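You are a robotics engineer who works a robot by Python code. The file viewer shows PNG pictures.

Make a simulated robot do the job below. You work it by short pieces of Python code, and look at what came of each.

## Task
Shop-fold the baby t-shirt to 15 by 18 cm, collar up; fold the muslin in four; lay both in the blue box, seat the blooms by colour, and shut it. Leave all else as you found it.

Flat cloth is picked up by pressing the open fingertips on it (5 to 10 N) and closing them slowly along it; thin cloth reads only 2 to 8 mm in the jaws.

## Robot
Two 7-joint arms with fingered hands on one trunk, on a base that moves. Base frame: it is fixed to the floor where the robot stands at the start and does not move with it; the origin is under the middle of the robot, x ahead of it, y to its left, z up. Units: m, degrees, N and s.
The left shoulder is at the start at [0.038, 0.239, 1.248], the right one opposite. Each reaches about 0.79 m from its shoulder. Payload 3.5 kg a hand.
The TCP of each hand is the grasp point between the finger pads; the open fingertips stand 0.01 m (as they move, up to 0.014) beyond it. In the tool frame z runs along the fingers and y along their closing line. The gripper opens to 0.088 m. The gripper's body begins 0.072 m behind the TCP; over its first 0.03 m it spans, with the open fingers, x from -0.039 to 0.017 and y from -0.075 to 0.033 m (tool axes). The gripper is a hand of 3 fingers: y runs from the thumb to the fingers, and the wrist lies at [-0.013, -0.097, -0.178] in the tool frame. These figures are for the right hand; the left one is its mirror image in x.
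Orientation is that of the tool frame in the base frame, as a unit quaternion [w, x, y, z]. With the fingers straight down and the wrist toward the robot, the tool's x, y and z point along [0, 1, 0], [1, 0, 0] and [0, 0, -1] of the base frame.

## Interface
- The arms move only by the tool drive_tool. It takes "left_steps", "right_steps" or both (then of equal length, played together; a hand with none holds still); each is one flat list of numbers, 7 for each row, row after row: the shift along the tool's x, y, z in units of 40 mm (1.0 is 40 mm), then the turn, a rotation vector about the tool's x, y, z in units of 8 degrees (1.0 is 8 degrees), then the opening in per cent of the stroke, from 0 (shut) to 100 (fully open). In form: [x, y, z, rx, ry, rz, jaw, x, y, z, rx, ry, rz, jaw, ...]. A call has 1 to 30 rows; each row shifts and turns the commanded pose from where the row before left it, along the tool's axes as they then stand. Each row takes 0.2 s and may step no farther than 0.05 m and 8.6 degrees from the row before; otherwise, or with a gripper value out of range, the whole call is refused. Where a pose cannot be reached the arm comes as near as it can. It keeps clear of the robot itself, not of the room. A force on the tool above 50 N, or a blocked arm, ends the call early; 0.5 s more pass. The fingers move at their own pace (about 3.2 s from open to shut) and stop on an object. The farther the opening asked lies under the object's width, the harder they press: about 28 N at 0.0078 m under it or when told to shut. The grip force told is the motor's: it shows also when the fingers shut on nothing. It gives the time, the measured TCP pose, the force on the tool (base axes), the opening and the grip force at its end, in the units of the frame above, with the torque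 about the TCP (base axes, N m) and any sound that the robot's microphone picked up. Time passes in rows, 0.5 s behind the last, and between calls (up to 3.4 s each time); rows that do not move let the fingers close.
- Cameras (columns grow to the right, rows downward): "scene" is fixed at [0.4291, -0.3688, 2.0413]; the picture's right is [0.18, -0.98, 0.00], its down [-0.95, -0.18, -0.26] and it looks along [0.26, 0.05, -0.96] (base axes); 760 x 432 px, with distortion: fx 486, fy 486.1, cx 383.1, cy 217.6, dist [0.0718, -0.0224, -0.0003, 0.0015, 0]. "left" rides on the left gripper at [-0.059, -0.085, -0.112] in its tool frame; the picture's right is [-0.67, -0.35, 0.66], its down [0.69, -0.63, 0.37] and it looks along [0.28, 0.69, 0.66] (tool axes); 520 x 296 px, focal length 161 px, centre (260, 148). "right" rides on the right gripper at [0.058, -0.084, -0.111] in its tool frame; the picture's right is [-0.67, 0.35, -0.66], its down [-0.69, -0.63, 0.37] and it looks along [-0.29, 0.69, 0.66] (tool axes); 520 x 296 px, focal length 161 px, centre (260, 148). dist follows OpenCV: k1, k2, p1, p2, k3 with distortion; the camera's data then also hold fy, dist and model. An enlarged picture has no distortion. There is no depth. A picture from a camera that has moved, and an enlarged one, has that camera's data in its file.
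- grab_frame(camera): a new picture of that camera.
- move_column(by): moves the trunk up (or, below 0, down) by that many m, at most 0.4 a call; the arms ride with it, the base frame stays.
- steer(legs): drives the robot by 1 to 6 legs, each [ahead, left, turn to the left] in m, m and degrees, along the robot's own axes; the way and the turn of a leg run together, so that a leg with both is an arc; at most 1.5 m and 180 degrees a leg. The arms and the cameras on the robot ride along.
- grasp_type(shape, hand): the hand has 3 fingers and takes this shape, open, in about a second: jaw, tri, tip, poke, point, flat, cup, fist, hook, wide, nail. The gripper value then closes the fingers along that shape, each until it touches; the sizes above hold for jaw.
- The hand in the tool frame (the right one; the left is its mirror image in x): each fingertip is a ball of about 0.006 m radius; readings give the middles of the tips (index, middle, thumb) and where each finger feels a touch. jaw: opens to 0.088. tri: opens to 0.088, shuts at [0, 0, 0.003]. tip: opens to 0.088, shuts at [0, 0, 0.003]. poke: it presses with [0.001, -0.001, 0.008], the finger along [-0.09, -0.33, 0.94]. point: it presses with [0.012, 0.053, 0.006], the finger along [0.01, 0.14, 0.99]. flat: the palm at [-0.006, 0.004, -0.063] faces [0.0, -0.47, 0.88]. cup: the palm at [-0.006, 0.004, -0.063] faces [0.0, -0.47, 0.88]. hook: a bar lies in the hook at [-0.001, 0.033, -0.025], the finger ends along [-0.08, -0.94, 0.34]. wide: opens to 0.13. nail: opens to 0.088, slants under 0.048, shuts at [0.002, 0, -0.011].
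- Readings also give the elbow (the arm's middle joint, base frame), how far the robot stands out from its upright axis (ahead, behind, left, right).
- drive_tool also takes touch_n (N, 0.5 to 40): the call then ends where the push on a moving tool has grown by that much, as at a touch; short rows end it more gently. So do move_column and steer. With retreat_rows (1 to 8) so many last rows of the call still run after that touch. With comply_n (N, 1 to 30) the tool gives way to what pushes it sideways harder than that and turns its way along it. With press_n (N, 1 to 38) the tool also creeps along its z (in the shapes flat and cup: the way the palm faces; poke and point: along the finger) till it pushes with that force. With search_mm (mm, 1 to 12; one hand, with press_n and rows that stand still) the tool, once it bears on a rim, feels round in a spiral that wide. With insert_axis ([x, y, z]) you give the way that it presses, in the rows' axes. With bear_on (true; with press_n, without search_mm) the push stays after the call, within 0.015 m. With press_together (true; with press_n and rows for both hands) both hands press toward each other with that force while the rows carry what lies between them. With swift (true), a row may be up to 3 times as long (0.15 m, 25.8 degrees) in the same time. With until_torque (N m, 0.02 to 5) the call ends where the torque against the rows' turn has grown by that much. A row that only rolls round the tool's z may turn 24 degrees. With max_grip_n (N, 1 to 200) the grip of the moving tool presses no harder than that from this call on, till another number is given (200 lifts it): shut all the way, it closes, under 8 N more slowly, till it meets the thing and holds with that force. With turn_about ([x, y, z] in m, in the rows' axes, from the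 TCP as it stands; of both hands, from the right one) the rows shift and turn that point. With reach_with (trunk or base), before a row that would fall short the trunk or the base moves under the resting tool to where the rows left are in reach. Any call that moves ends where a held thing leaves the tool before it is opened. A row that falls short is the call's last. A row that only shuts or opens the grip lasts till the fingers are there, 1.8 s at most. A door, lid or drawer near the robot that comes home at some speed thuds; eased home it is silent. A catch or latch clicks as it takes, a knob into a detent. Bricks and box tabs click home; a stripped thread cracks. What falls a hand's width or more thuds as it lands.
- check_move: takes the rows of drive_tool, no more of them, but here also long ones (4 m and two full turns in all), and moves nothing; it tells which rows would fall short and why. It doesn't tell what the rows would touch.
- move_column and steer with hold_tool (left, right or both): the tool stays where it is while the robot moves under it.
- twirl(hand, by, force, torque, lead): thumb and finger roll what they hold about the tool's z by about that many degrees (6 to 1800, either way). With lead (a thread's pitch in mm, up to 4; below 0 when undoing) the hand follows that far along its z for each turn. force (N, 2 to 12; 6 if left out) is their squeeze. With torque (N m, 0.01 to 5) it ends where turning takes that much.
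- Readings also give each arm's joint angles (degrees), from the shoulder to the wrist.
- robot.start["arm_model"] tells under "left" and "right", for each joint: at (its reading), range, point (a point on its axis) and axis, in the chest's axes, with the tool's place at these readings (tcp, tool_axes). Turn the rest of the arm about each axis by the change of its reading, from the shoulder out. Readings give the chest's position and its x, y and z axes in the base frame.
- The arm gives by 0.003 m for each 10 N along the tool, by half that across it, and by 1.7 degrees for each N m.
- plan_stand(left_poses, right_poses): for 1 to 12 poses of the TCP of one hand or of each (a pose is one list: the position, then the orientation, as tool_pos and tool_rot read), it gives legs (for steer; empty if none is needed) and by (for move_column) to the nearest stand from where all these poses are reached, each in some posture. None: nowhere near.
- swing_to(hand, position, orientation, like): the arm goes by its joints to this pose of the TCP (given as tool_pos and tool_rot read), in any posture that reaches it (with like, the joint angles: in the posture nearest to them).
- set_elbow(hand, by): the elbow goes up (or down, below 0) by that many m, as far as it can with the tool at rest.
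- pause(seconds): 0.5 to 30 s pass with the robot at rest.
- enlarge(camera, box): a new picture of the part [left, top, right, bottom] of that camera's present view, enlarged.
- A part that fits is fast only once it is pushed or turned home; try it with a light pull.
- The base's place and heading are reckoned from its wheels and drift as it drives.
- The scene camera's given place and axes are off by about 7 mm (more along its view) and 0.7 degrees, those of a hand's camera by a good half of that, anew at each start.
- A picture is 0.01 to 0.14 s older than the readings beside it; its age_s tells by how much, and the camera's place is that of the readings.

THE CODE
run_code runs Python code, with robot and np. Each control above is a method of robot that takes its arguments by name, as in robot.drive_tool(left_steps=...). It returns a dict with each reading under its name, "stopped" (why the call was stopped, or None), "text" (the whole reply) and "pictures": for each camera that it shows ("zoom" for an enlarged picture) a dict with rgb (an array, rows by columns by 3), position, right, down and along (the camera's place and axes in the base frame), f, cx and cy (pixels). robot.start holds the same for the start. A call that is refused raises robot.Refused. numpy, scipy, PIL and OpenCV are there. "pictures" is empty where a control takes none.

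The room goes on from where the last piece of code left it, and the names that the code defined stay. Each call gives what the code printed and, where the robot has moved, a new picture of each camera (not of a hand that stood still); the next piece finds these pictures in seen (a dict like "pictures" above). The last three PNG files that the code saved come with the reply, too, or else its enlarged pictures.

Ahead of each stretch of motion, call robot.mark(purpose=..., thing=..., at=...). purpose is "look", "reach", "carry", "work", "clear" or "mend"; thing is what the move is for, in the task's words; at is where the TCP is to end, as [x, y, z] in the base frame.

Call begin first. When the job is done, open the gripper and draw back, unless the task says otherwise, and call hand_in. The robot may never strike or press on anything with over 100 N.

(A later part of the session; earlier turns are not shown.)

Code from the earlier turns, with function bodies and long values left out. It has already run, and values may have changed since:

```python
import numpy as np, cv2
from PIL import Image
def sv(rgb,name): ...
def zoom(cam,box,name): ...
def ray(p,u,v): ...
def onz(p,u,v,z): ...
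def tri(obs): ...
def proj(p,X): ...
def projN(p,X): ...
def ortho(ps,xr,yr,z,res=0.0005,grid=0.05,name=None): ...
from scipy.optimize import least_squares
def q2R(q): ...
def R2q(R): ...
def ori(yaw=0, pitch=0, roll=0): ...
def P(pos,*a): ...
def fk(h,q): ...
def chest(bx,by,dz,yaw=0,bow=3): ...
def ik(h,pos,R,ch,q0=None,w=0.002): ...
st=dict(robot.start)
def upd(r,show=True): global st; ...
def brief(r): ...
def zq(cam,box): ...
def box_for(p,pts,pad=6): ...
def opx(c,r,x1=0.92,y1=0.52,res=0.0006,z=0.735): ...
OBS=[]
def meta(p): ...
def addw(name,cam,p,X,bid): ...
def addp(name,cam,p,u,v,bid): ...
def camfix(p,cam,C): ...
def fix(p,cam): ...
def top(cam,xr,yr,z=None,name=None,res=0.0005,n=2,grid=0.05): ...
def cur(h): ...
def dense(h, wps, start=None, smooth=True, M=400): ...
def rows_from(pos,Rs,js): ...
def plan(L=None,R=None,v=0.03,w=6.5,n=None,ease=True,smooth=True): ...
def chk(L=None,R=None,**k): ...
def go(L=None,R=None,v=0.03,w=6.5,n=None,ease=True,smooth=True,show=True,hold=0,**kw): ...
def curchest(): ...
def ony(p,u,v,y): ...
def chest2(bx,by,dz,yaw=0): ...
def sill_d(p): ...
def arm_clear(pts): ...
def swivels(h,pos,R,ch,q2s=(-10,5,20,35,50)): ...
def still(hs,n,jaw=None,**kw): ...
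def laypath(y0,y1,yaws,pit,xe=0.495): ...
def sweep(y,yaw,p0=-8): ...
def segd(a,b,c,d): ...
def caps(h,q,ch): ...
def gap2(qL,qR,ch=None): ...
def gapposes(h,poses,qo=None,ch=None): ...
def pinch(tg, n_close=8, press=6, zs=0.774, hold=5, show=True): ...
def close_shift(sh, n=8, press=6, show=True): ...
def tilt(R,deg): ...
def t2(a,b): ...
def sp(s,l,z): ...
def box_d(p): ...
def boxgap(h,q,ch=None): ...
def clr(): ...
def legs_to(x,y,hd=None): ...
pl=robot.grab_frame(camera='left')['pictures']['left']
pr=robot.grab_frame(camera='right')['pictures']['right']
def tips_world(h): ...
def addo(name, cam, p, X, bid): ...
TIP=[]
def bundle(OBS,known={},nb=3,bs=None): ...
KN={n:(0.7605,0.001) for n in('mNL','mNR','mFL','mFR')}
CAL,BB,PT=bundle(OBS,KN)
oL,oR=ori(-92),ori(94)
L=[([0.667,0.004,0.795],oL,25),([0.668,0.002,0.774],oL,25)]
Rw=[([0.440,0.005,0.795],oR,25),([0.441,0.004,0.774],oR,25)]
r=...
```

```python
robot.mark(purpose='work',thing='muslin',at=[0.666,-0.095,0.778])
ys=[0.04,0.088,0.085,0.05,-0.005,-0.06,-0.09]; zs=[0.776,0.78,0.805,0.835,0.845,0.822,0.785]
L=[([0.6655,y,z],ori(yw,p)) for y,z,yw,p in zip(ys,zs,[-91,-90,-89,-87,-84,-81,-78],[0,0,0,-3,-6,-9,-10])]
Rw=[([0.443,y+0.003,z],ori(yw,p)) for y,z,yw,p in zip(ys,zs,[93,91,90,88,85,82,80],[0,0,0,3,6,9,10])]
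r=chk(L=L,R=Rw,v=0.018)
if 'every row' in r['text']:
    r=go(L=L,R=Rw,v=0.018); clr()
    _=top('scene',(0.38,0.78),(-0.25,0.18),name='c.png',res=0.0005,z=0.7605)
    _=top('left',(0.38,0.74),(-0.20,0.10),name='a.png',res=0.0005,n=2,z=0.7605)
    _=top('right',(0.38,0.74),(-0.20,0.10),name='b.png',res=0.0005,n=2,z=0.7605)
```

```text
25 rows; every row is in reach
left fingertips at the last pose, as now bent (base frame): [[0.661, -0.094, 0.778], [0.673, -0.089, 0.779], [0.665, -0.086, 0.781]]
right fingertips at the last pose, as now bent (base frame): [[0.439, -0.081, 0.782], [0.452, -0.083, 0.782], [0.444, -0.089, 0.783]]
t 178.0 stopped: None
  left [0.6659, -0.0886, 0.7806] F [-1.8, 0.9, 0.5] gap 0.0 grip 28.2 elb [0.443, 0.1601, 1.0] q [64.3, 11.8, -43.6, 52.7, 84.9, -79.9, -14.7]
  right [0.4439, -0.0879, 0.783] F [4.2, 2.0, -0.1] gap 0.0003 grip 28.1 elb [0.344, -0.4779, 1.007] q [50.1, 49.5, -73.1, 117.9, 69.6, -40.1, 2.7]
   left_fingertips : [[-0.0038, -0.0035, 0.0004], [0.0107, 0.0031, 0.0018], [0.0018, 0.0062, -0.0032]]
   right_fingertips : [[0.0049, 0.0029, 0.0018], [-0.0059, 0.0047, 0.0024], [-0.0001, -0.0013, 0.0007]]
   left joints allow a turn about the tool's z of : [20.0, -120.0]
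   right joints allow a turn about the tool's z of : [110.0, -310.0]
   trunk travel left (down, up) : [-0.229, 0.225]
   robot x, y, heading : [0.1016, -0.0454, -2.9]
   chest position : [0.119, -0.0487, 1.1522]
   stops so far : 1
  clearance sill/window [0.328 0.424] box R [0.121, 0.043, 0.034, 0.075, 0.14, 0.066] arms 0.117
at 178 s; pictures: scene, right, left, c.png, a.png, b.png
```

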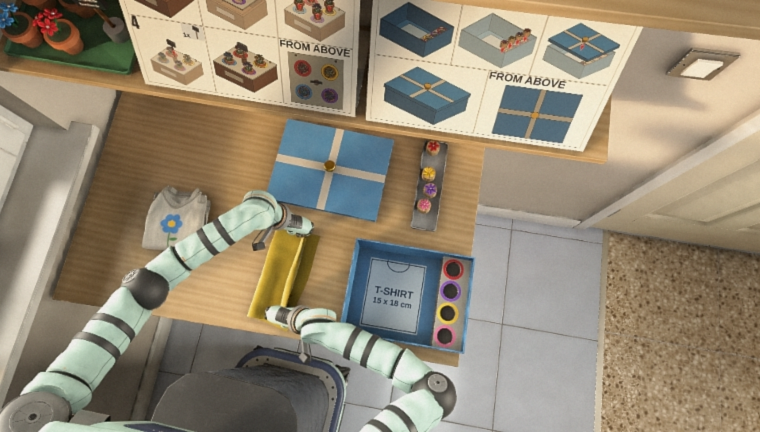

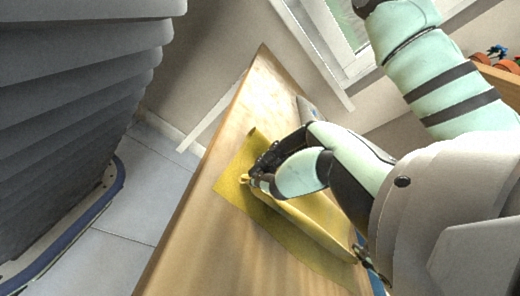

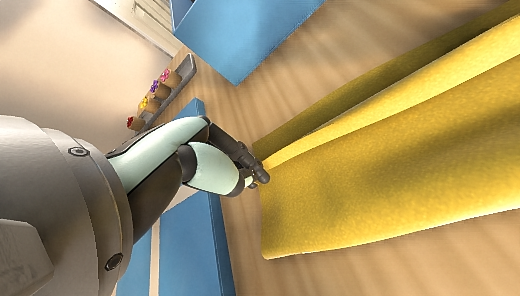

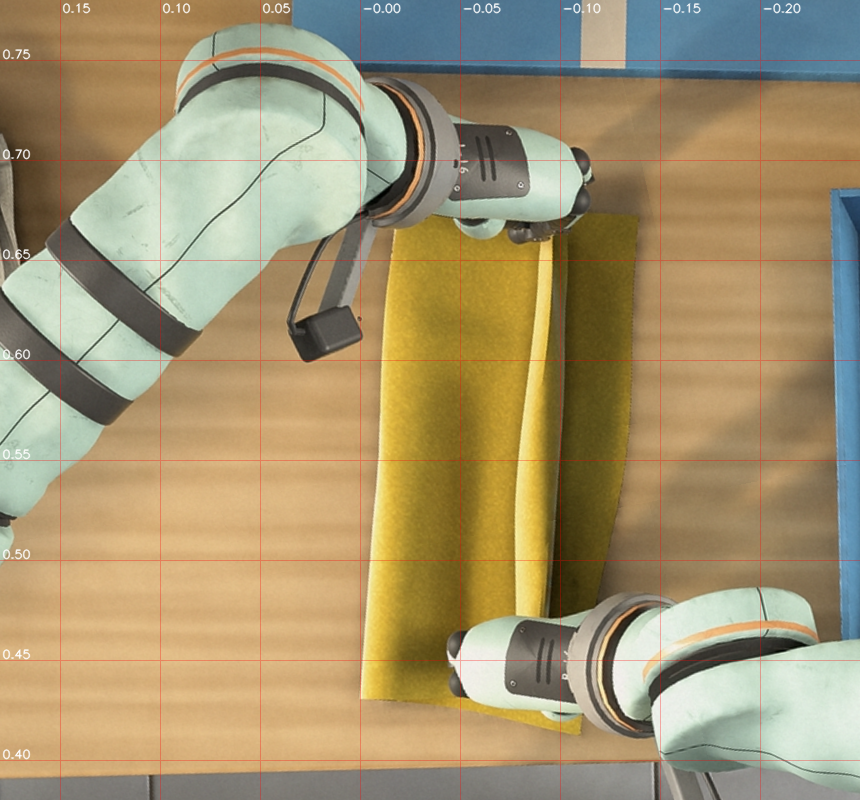

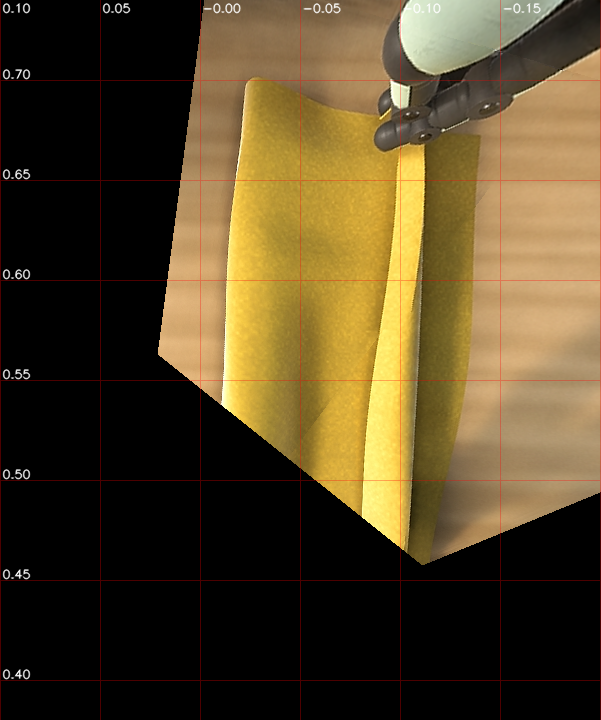

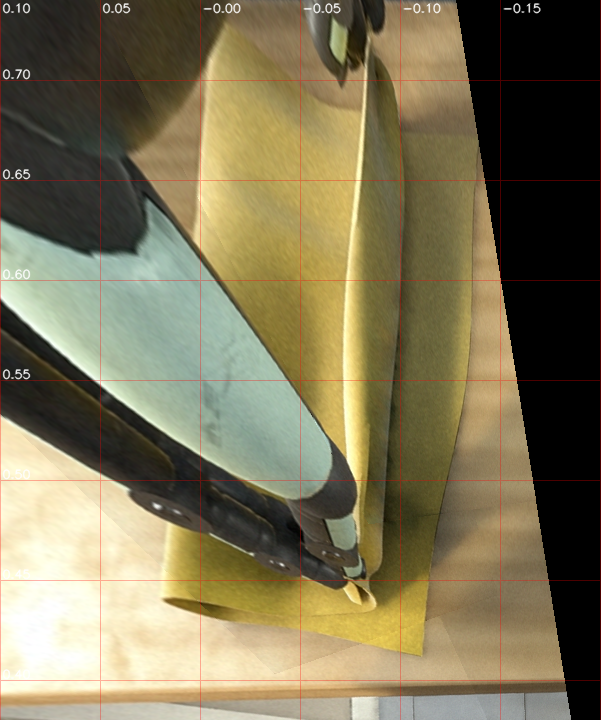

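```python
zL=zoom('left',[210,120,330,230],'a.png'); Image.open('a.png').resize((1040,592),Image.BICUBIC).save('a.png')
zR=zoom('right',[195,115,315,225],'b.png'); Image.open('b.png').resize((1040,592),Image.BICUBIC).save('b.png')
zR2=zoom('right',[310,215,410,296],'c.png'); Image.open('c.png').resize((1040,592),Image.BICUBIC).save('c.png')
```

```text
(296, 520, 3)
(296, 520, 3)
(296, 520, 3)
at 178 s; pictures: a.png, b.png, c.png
```

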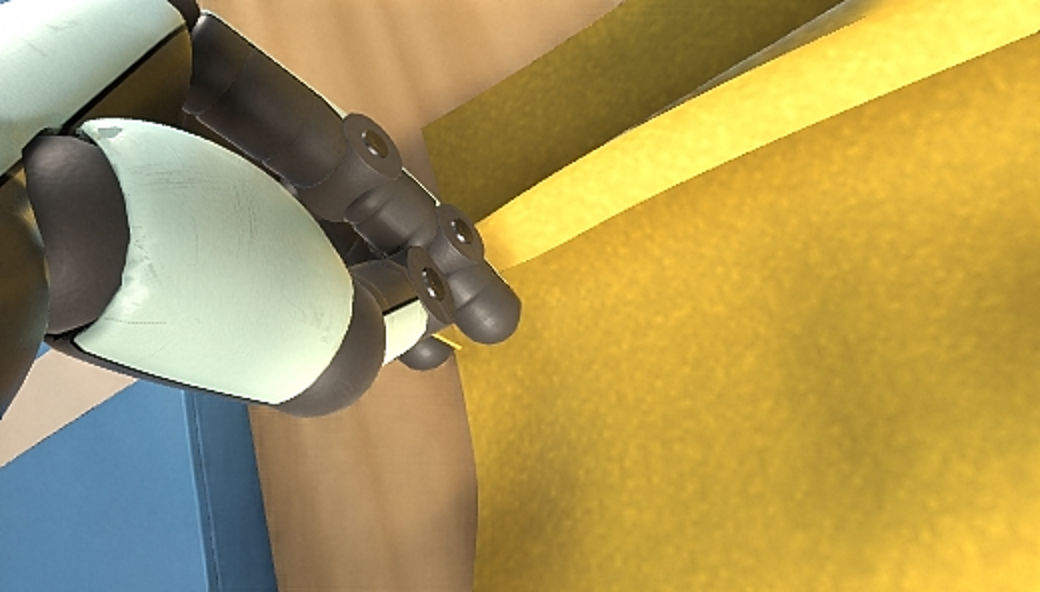

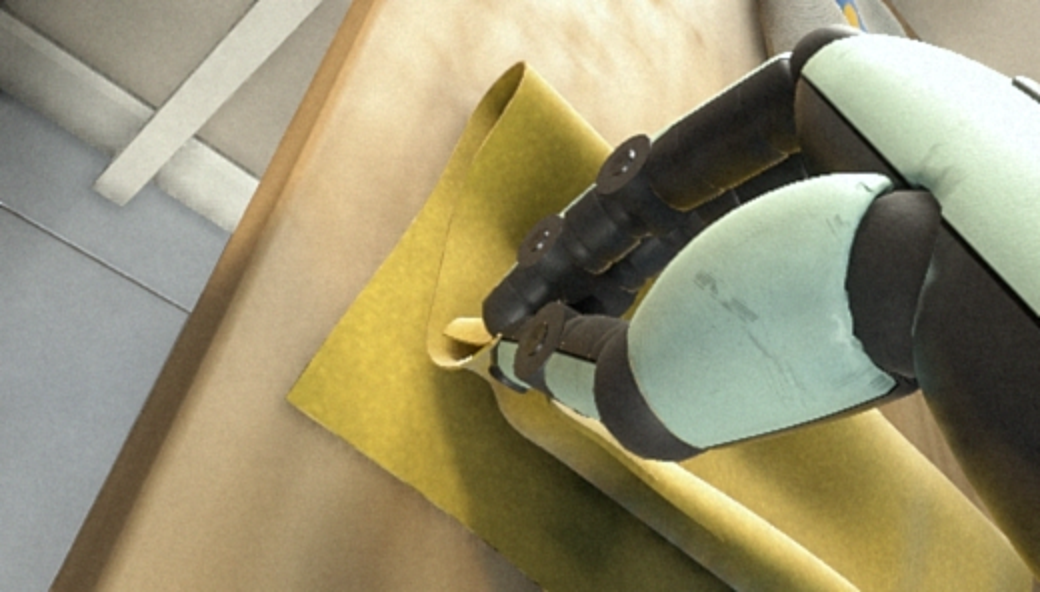

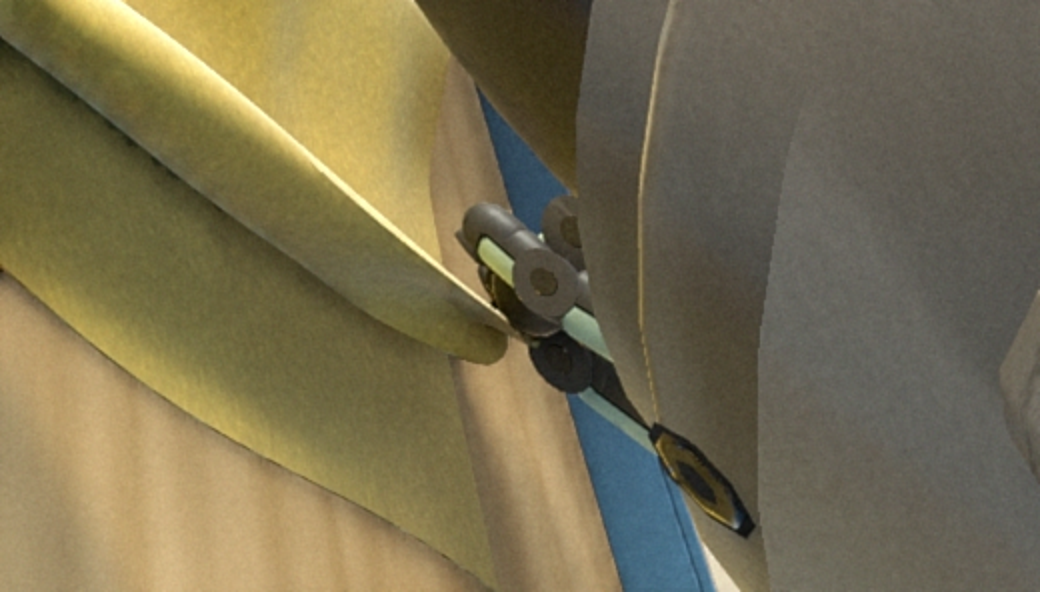

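```python
L=[([0.666,-0.128,0.777],ori(-80,-12))]; Rw=[([0.434,-0.112,0.778],ori(80,8))]
Lc=[([0.660,-0.152,0.777],ori(-80,0),24)]; Rc=[([0.436,-0.142,0.777],ori(80,-4),24)]
r=chk(L=L+Lc,R=Rw+Rc)
if 'every row' in r['text']:
    r=go(L=L,R=Rw,v=0.012,show=False); print(r['stopped']); clr()
    robot.mark(purpose='clear',thing='muslin',at=[0.660,-0.152,0.777])
    r=go(L=[([0.665,-0.128,0.777],ori(-80,-5),24)],R=[([0.434,-0.112,0.777],ori(80,0),24)],n=6,ease=False)
    _=top('scene',(0.38,0.78),(-0.25,0.18),name='c.png',res=0.0005,z=0.7605)
    zL=zoom('left',[200,90,380,250],'a.png'); Image.open('a.png').resize((1040,592),Image.BICUBIC).save('a.png')
    zR=zoom('right',[180,110,380,290],'b.png'); Image.open('b.png').resize((1040,592),Image.BICUBIC).save('b.png')
```

```text
5 rows; every row is in reach
left fingertips at the last pose, as now bent (base frame): [[0.655, -0.148, 0.778], [0.671, -0.152, 0.776], [0.663, -0.157, 0.781]]
right fingertips at the last pose, as now bent (base frame): [[0.431, -0.137, 0.775], [0.442, -0.137, 0.774], [0.435, -0.143, 0.776]]
None
  clearance sill/window [0.372 0.439] box R [0.135, 0.038, 0.02, 0.053, 0.117, 0.057] arms 0.113
t 182.0 stopped: None
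  left [0.6655, -0.1268, 0.7771] F [1.2, -2.3, -0.2] gap 0.0215 grip 0.1 elb [0.439, 0.137, 0.999] q [64.9, 7.2, -41.8, 47.3, 84.4, -73.4, -22.3]
  right [0.4326, -0.1097, 0.776] F [0.5, 0.1, -0.2] gap 0.0195 grip 0.1 elb [0.351, -0.478, 1.016] q [52.6, 50.0, -75.1, 120.6, 68.9, -51.4, 12.3]
   left_fingertips : [[-0.0054, 0.0158, 0.0045], [0.0089, 0.017, 0.0029], [-0.0002, -0.0186, 0.0031]]
   right_fingertips : [[0.0044, 0.0169, 0.0041], [-0.009, 0.0163, 0.0034], [0.0001, -0.0168, 0.0031]]
   left joints allow a turn about the tool's z of : [10.0, -110.0]
   right joints allow a turn about the tool's z of : [120.0, -250.0]
   trunk travel left (down, up) : [-0.229, 0.225]
   robot x, y, heading : [0.1016, -0.0455, -2.9]
   chest position : [0.1189, -0.0484, 1.1522]
   stops so far : 1
(296, 520, 3)
(296, 520, 3)
at 182 s; pictures: scene, right, left, c.png, a.png, b.png
```

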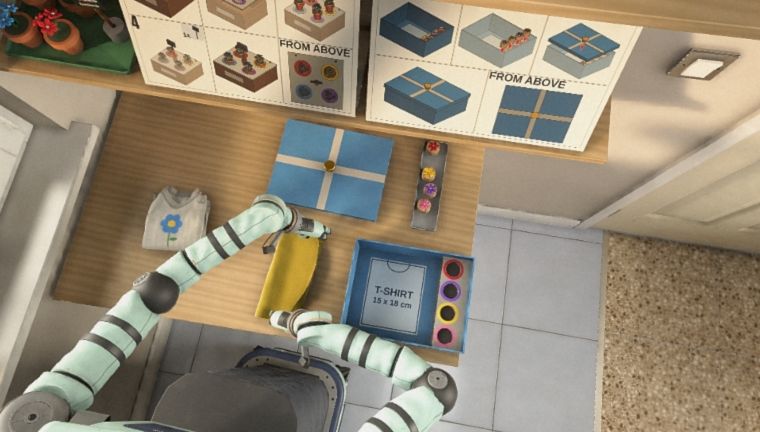

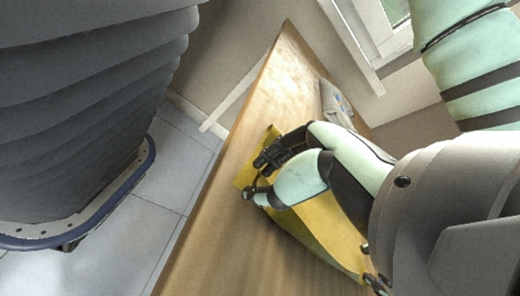

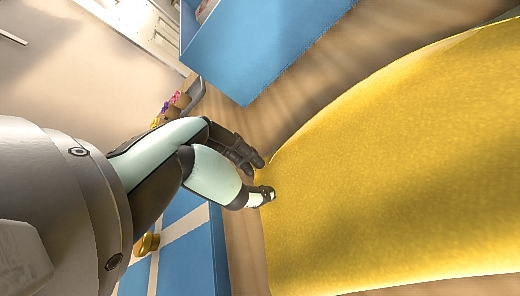

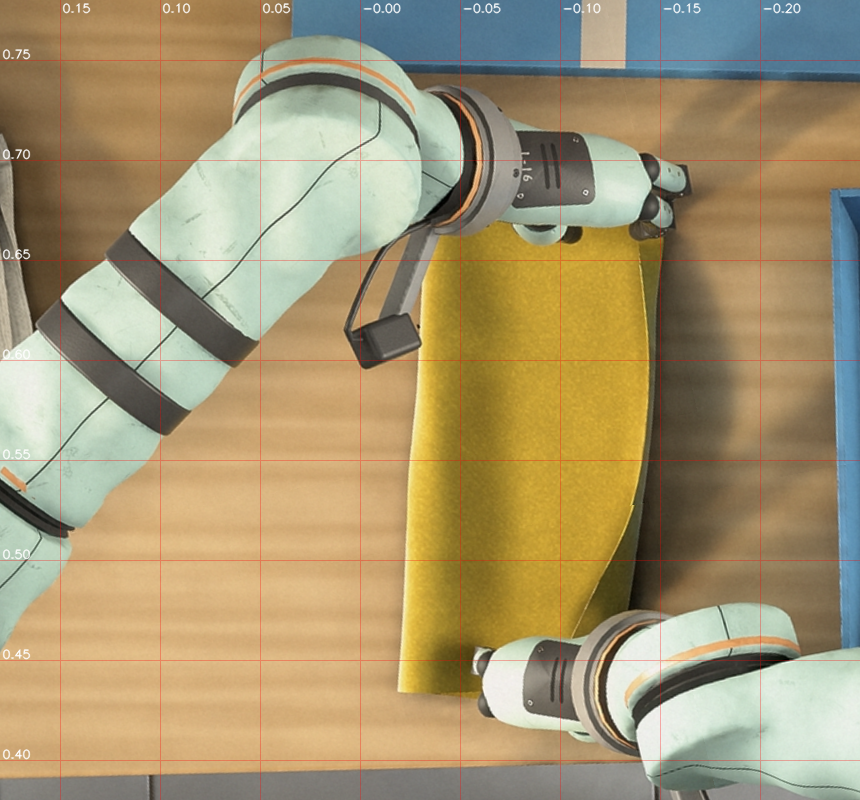

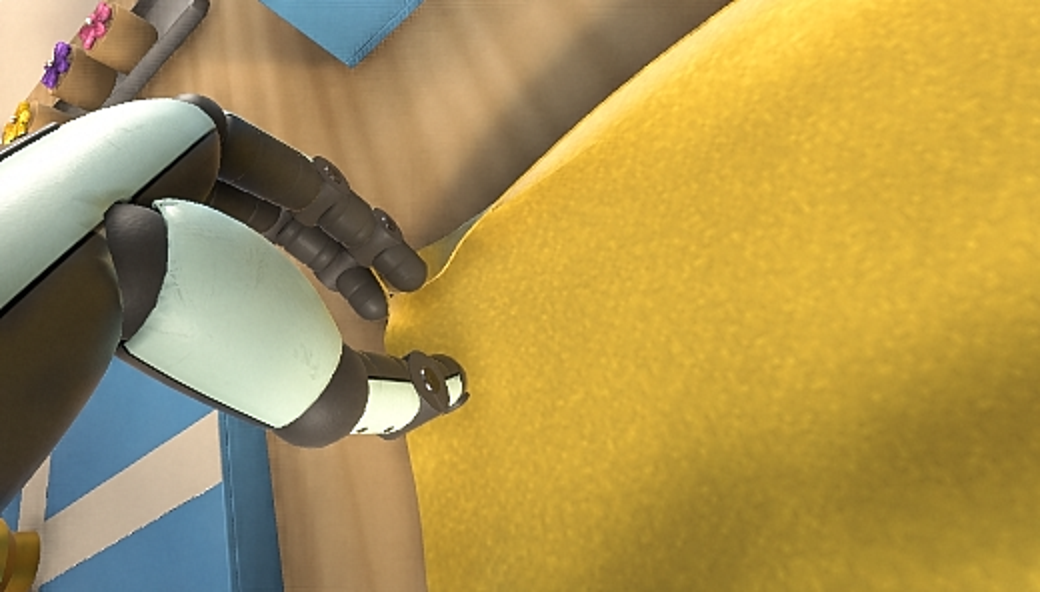

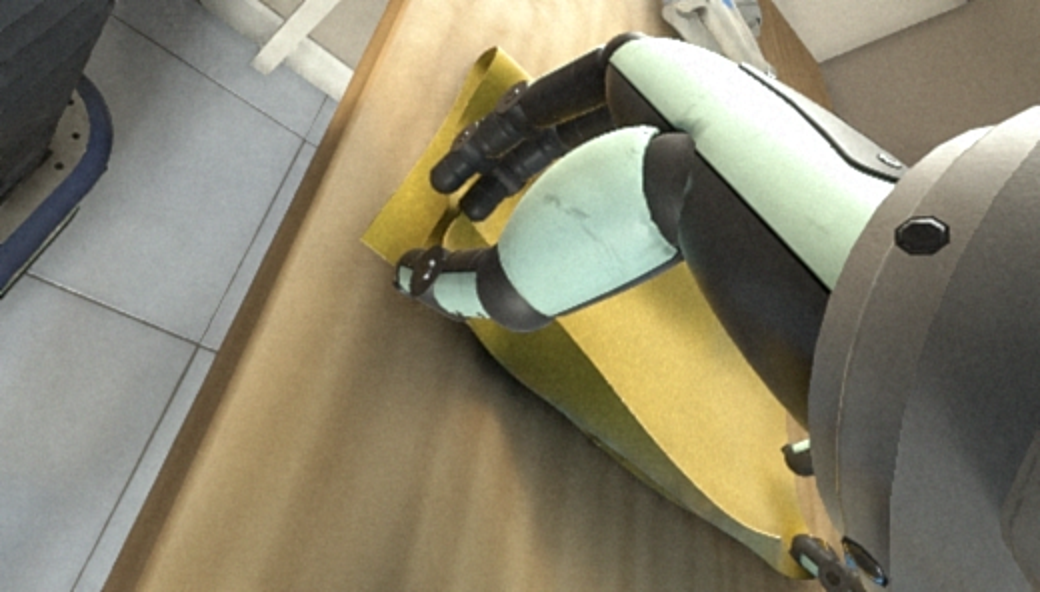

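```python
robot.mark(purpose='mend',thing='muslin',at=[0.66,-0.165,0.80])
L=[([0.662,-0.155,0.778],ori(-70,0),24),([0.660,-0.170,0.785],ori(-60,0),24),([0.660,-0.170,0.812],ori(-50,0),24)]
Rw=[([0.440,-0.135,0.778],ori(68,-4),24),([0.442,-0.158,0.783],ori(55,-4),24),([0.440,-0.160,0.812],ori(42,0),24)]
ch=curchest()
for w in Rw: print([min(boxgap('right',q,ch)) for q,pts in swivels('right',w[0],w[1],ch,(30,45,55))])
for w in L: print(min(boxgap('left',ik('left',w[0],w[1],ch,q0=st['left_joint angles'])[0],ch)))
r=chk(L=L,R=Rw)
```

```text
[0.029, 0.029, 0.029]
[0.017, 0.017, 0.017]
[0.036, 0.036, 0.036]
0.052
0.037
0.037
8 rows; every row is in reach
left fingertips at the last pose, as now bent (base frame): [[0.667, -0.185, 0.809], [0.678, -0.177, 0.81], [0.649, -0.156, 0.81]]
right fingertips at the last pose, as now bent (base frame): [[0.449, -0.145, 0.808], [0.458, -0.156, 0.809], [0.427, -0.172, 0.809]]
at 182 s; pictures: scene
```

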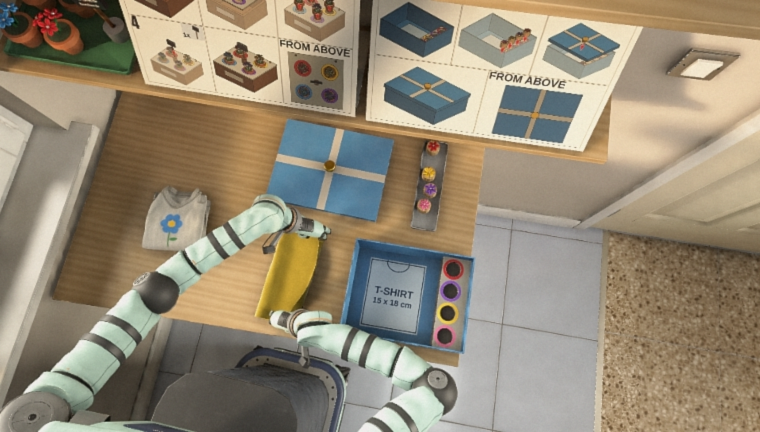

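```python
r=go(L=L,R=Rw,v=0.012,w=5); clr()
_=top('scene',(0.38,0.78),(-0.25,0.10),name='c.png',res=0.0005,z=0.7605)
_=top('left',(0.38,0.74),(-0.25,0.05),name='a.png',res=0.0005,n=2,z=0.7605)
_=top('right',(0.38,0.74),(-0.25,0.05),name='b.png',res=0.0005,n=2,z=0.7605)
```

```text
t 184.7 stopped: None
  left [0.6598, -0.1704, 0.8128] F [0.4, -1.6, -3.0] gap 0.0215 grip 0.0 elb [0.429, 0.14, 0.982] q [61.4, 6.8, -44.8, 64.9, 57.4, -70.2, 26.8]
  right [0.4396, -0.1607, 0.8123] F [1.3, 1.2, -0.1] gap 0.0195 grip 0.0 elb [0.296, -0.511, 1.001] q [39.4, 55.8, -62.6, 136.0, 47.5, -73.8, 63.3]
   left_fingertips : [[-0.0054, 0.0158, 0.0045], [0.0089, 0.017, 0.0029], [-0.0002, -0.0186, 0.0031]]
   right_fingertips : [[0.0044, 0.0169, 0.0041], [-0.009, 0.0163, 0.0034], [0.0001, -0.0168, 0.0031]]
   left joints allow a turn about the tool's z of : [50.0, -70.0]
   right joints allow a turn about the tool's z of : [90.0, -120.0]
   trunk travel left (down, up) : [-0.229, 0.225]
   robot x, y, heading : [0.1016, -0.0455, -2.9]
   chest position : [0.1185, -0.0488, 1.1522]
   stops so far : 1
  clearance sill/window [0.342 0.43 ] box R [0.147, 0.1, 0.042, 0.038, 0.072, 0.109] arms 0.079
at 185 s; pictures: scene, right, left, c.png, a.png, b.png
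```

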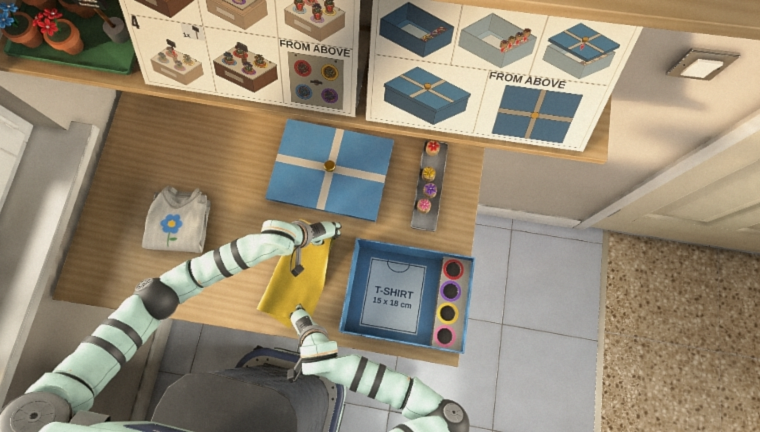

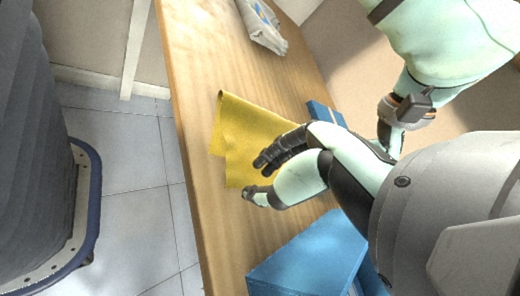

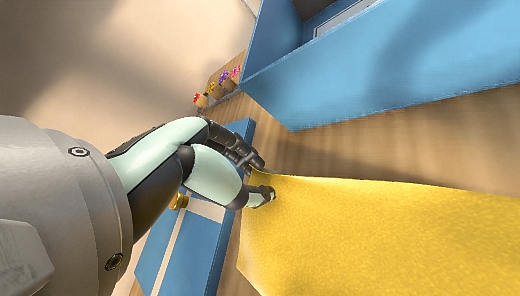

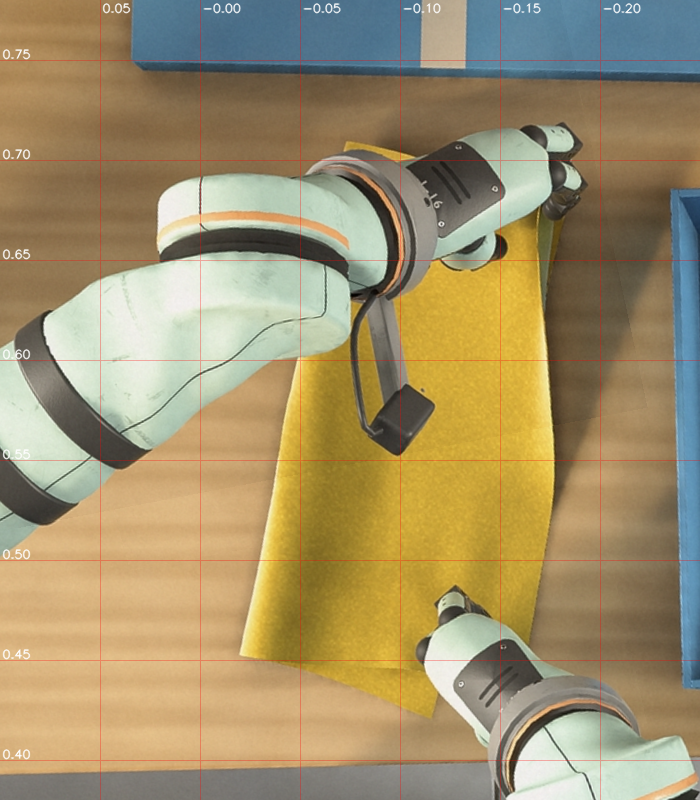

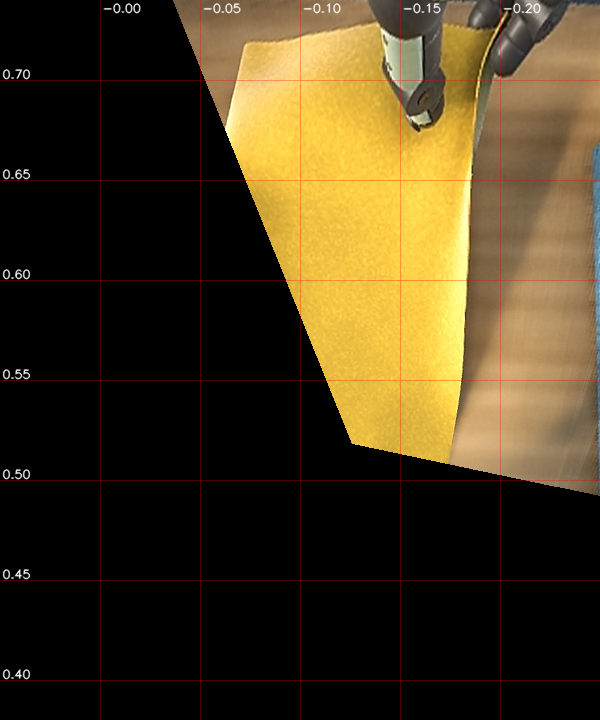

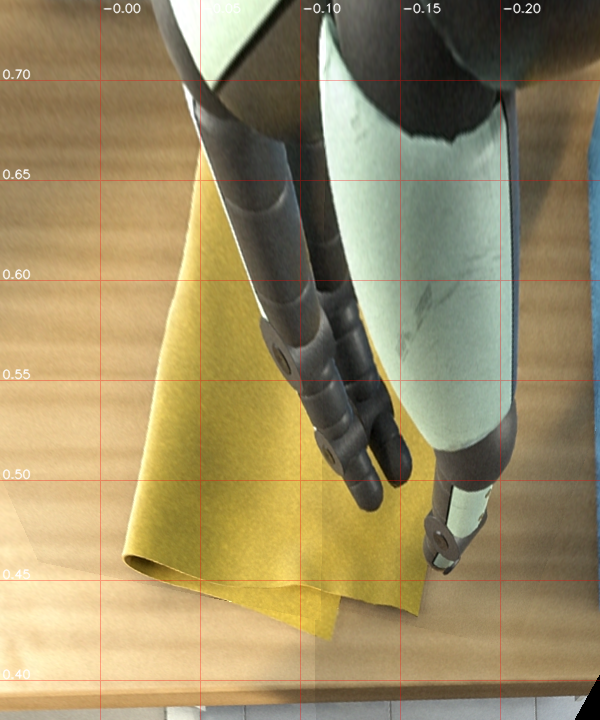

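```python
zL=zoom('left',[205,125,325,215],'a.png'); Image.open('a.png').resize((1040,592),Image.BICUBIC).save('a.png')
zR=zoom('right',[330,90,470,200],'b.png'); Image.open('b.png').resize((1040,592),Image.BICUBIC).save('b.png')
zS=zoom('scene',[280,205,370,290],'c.png')
```

```text
(296, 520, 3)
(296, 520, 3)
(434, 760, 3)
at 185 s; pictures: a.png, b.png, c.png
```

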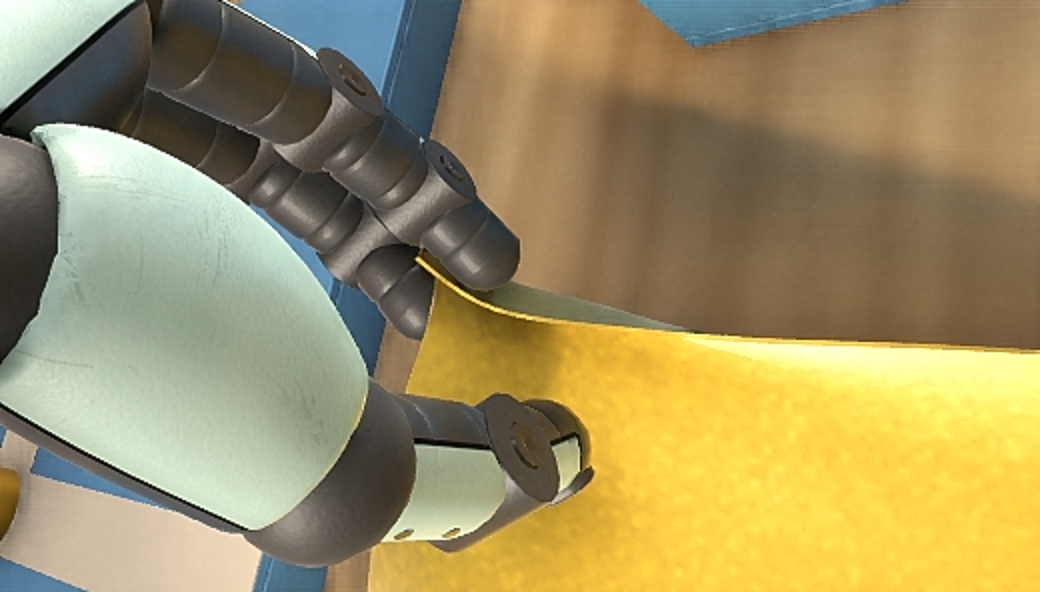

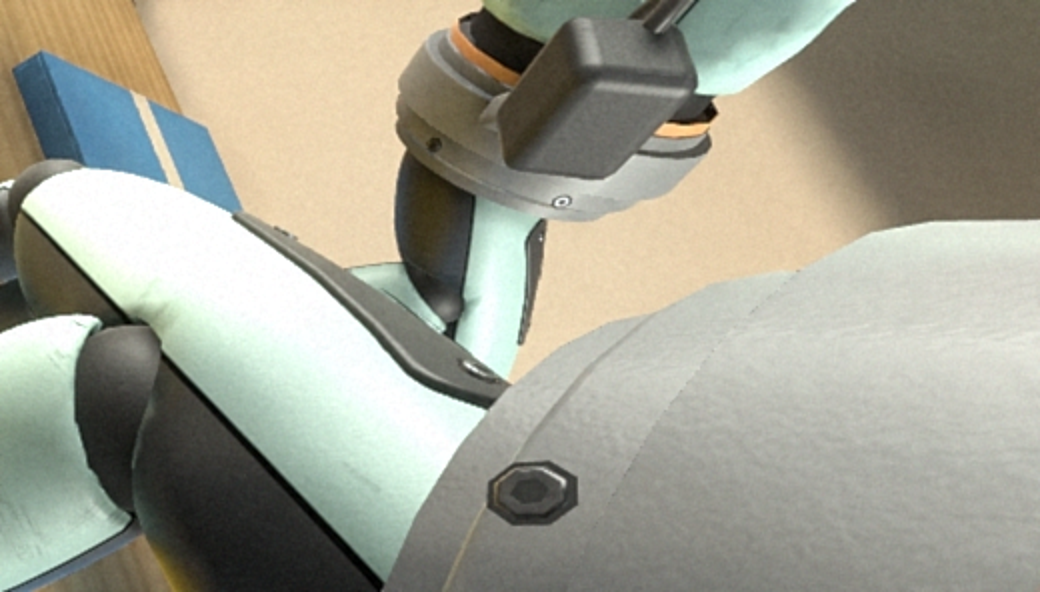

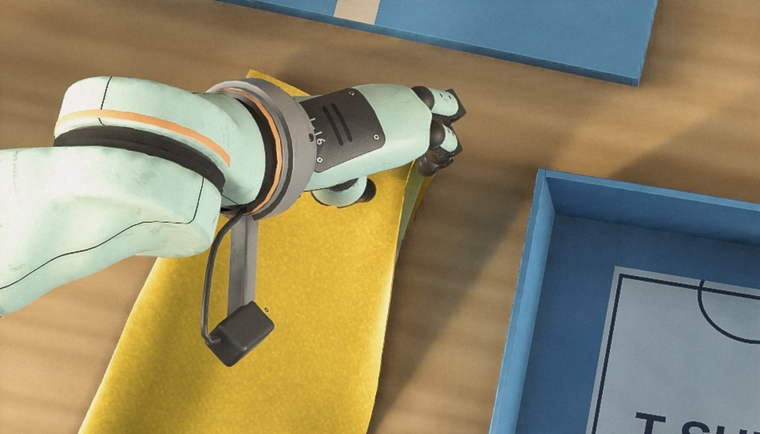

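```python
oR=ori(22)
Rw=[([0.450,-0.150,0.79],oR,23),([0.451,-0.1495,0.774],oR,23)]
ch=curchest(); print([min(boxgap('right',q,ch)) for q,pts in swivels('right',[0.451,-0.15,0.768],oR,ch,(30,45,55))])
r=chk(R=Rw)
if 'every row' in r['text']:
    robot.mark(purpose='mend',thing='muslin',at=[0.451,-0.1495,0.769])
    r=go(R=Rw,v=0.014,show=False); print(r['stopped'])
    r=still(['right'],5,press_n=6,show=False); print(st['right_tool_pos'],st['right_contact_force'],r['stopped'])
    r=still(['right'],8,jaw=0,press_n=6,max_grip_n=10)
    _=top('right',(0.38,0.62),(-0.22,0.02),name='b.png',res=0.0003,n=2,z=0.7605)
    _=top('scene',(0.38,0.78),(-0.25,0.10),name='c.png',res=0.0005,z=0.7605)
```

```text
[0.026, 0.026]
5 rows; every row is in reach
right fingertips at the last pose, as now bent (base frame): [[0.465, -0.138, 0.77], [0.47, -0.151, 0.771], [0.435, -0.156, 0.771]]
None
[0.4507, -0.149, 0.7707] [3.4, -0.9, 5.1] None
t 190.3 stopped: None
  left [0.6597, -0.1704, 0.8128] F [0.1, -1.5, -3.0] gap 0.022 grip 0.1 elb [0.429, 0.139, 0.982] q [61.4, 6.8, -44.8, 64.8, 57.4, -70.2, 26.6]
  right [0.4508, -0.1488, 0.7693] F [2.7, -0.9, 6.5] gap 0.0081 grip 10.6 elb [0.279, -0.471, 0.943] q [32.3, 43.9, -62.8, 129.2, 35.7, -88.6, 83.4]
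   left_mean force : [0.11, -1.44, -3.11]
   left_fingertips : [[-0.0054, 0.0172, 0.0037], [0.0089, 0.017, 0.0029], [-0.0002, -0.0186, 0.0031]]
   right_mean force : [2.98, -0.69, 5.3]
   right_fingertips : [[0.0044, 0.007, 0.0015], [-0.0097, 0.0066, 0.0019], [-0.0001, -0.0029, 0.0007]]
   right joints allow a turn about the tool's z of : [80.0, -120.0]
   trunk travel left (down, up) : [-0.229, 0.225]
   robot x, y, heading : [0.1016, -0.0455, -2.9]
   chest position : [0.1183, -0.0484, 1.1522]
   stops so far : 1
at 190 s; pictures: scene, right, b.png, c.png
```

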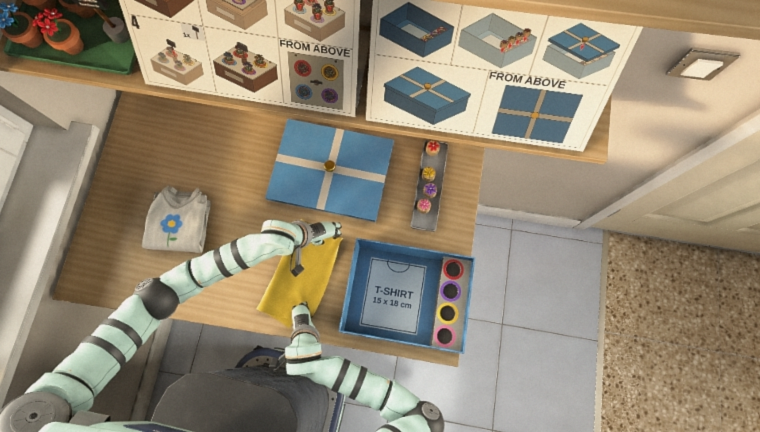

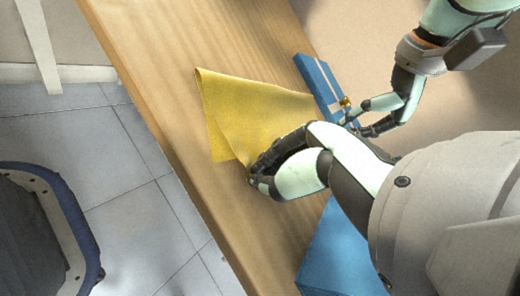

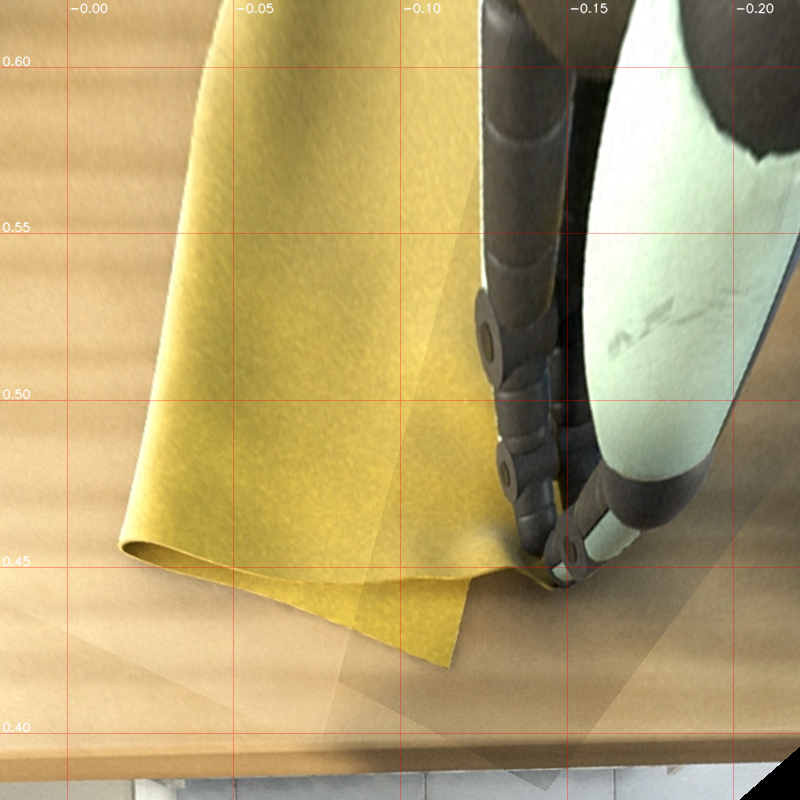

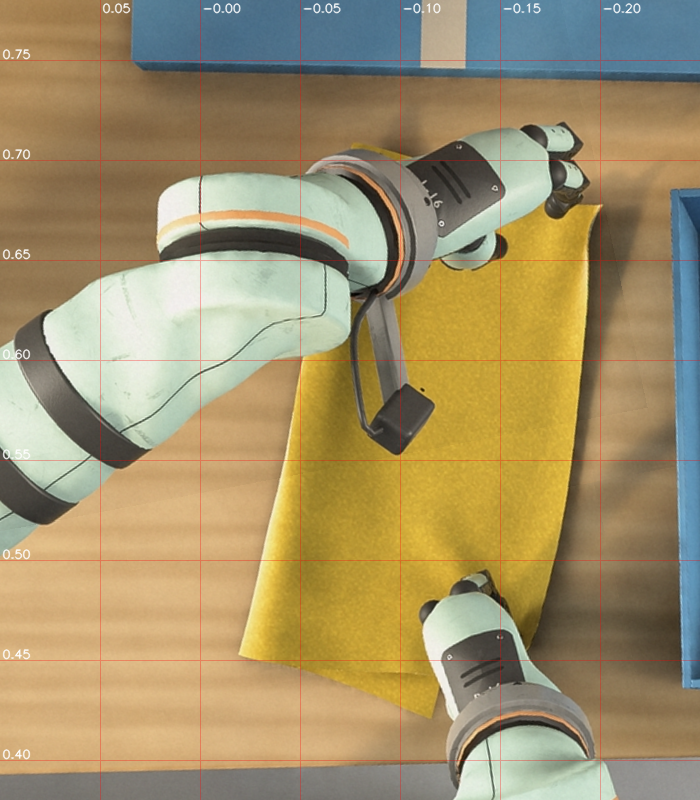

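```python
robot.mark(purpose='mend',thing='muslin',at=[0.453,-0.108,0.775])
Rw=[([0.451,-0.142,0.795],ori(20)),([0.453,-0.105,0.805],ori(16)),([0.453,-0.098,0.79],ori(15)),([0.453,-0.108,0.775],ori(14))]
L=[([0.655,-0.15,0.85],ori(-45),26),([0.60,0.06,0.90],ori(-25),30)]
r=chk(L=L,R=Rw)
if 'every row' in r['text']:
    r=go(L=L,R=Rw,v=0.028,show=False); print(r['stopped'])
    r=still(['right'],6,jaw=28); clr()
    _=top('right',(0.38,0.74),(-0.25,0.05),name='b.png',res=0.0004,n=2,z=0.7605)
    _=top('scene',(0.38,0.78),(-0.25,0.10),name='c.png',res=0.0005,z=0.7605)
```

```text
12 rows; every row is in reach
left fingertips at the last pose, as now bent (base frame): [[0.615, 0.049, 0.895], [0.621, 0.061, 0.896], [0.585, 0.068, 0.896]]
right fingertips at the last pose, as now bent (base frame): [[0.459, -0.102, 0.771], [0.462, -0.116, 0.772], [0.45, -0.109, 0.774]]
None
t 195.8 stopped: None
  left [0.6017, 0.0607, 0.8992] F [0.2, -0.9, -0.5] gap 0.0248 grip 0.1 elb [0.376, 0.342, 0.979] q [43.1, 42.1, -32.8, 118.0, 69.1, -100.5, 66.2]
  right [0.4528, -0.1085, 0.7732] F [1.0, 1.8, 2.2] gap 0.0261 grip 0.2 elb [0.289, -0.419, 0.912] q [32.8, 32.3, -63.0, 125.6, 36.7, -104.3, 95.1]
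   left_mean force : [0.27, -0.96, -0.41]
   left_fingertips : [[-0.0051, 0.019, 0.0046], [0.0089, 0.0192, 0.0035], [-0.0005, -0.0199, 0.0025]]
   right_mean force : [0.96, 1.84, 2.33]
   right_fingertips : [[0.0046, 0.0182, 0.0035], [-0.0085, 0.0204, 0.0034], [-0.0001, -0.019, 0.0033]]
   right joints allow a turn about the tool's z of : [60.0, -320.0]
   trunk travel left (down, up) : [-0.229, 0.225]
   robot x, y, heading : [0.1016, -0.0455, -2.9]
   chest position : [0.118, -0.0472, 1.1524]
   stops so far : 1
  clearance sill/window [0.155 0.267] box R [0.105, 0.082, 0.072, 0.085, 0.124, 0.145] arms 0.152
at 196 s; pictures: scene, right, left, b.png, c.png
```

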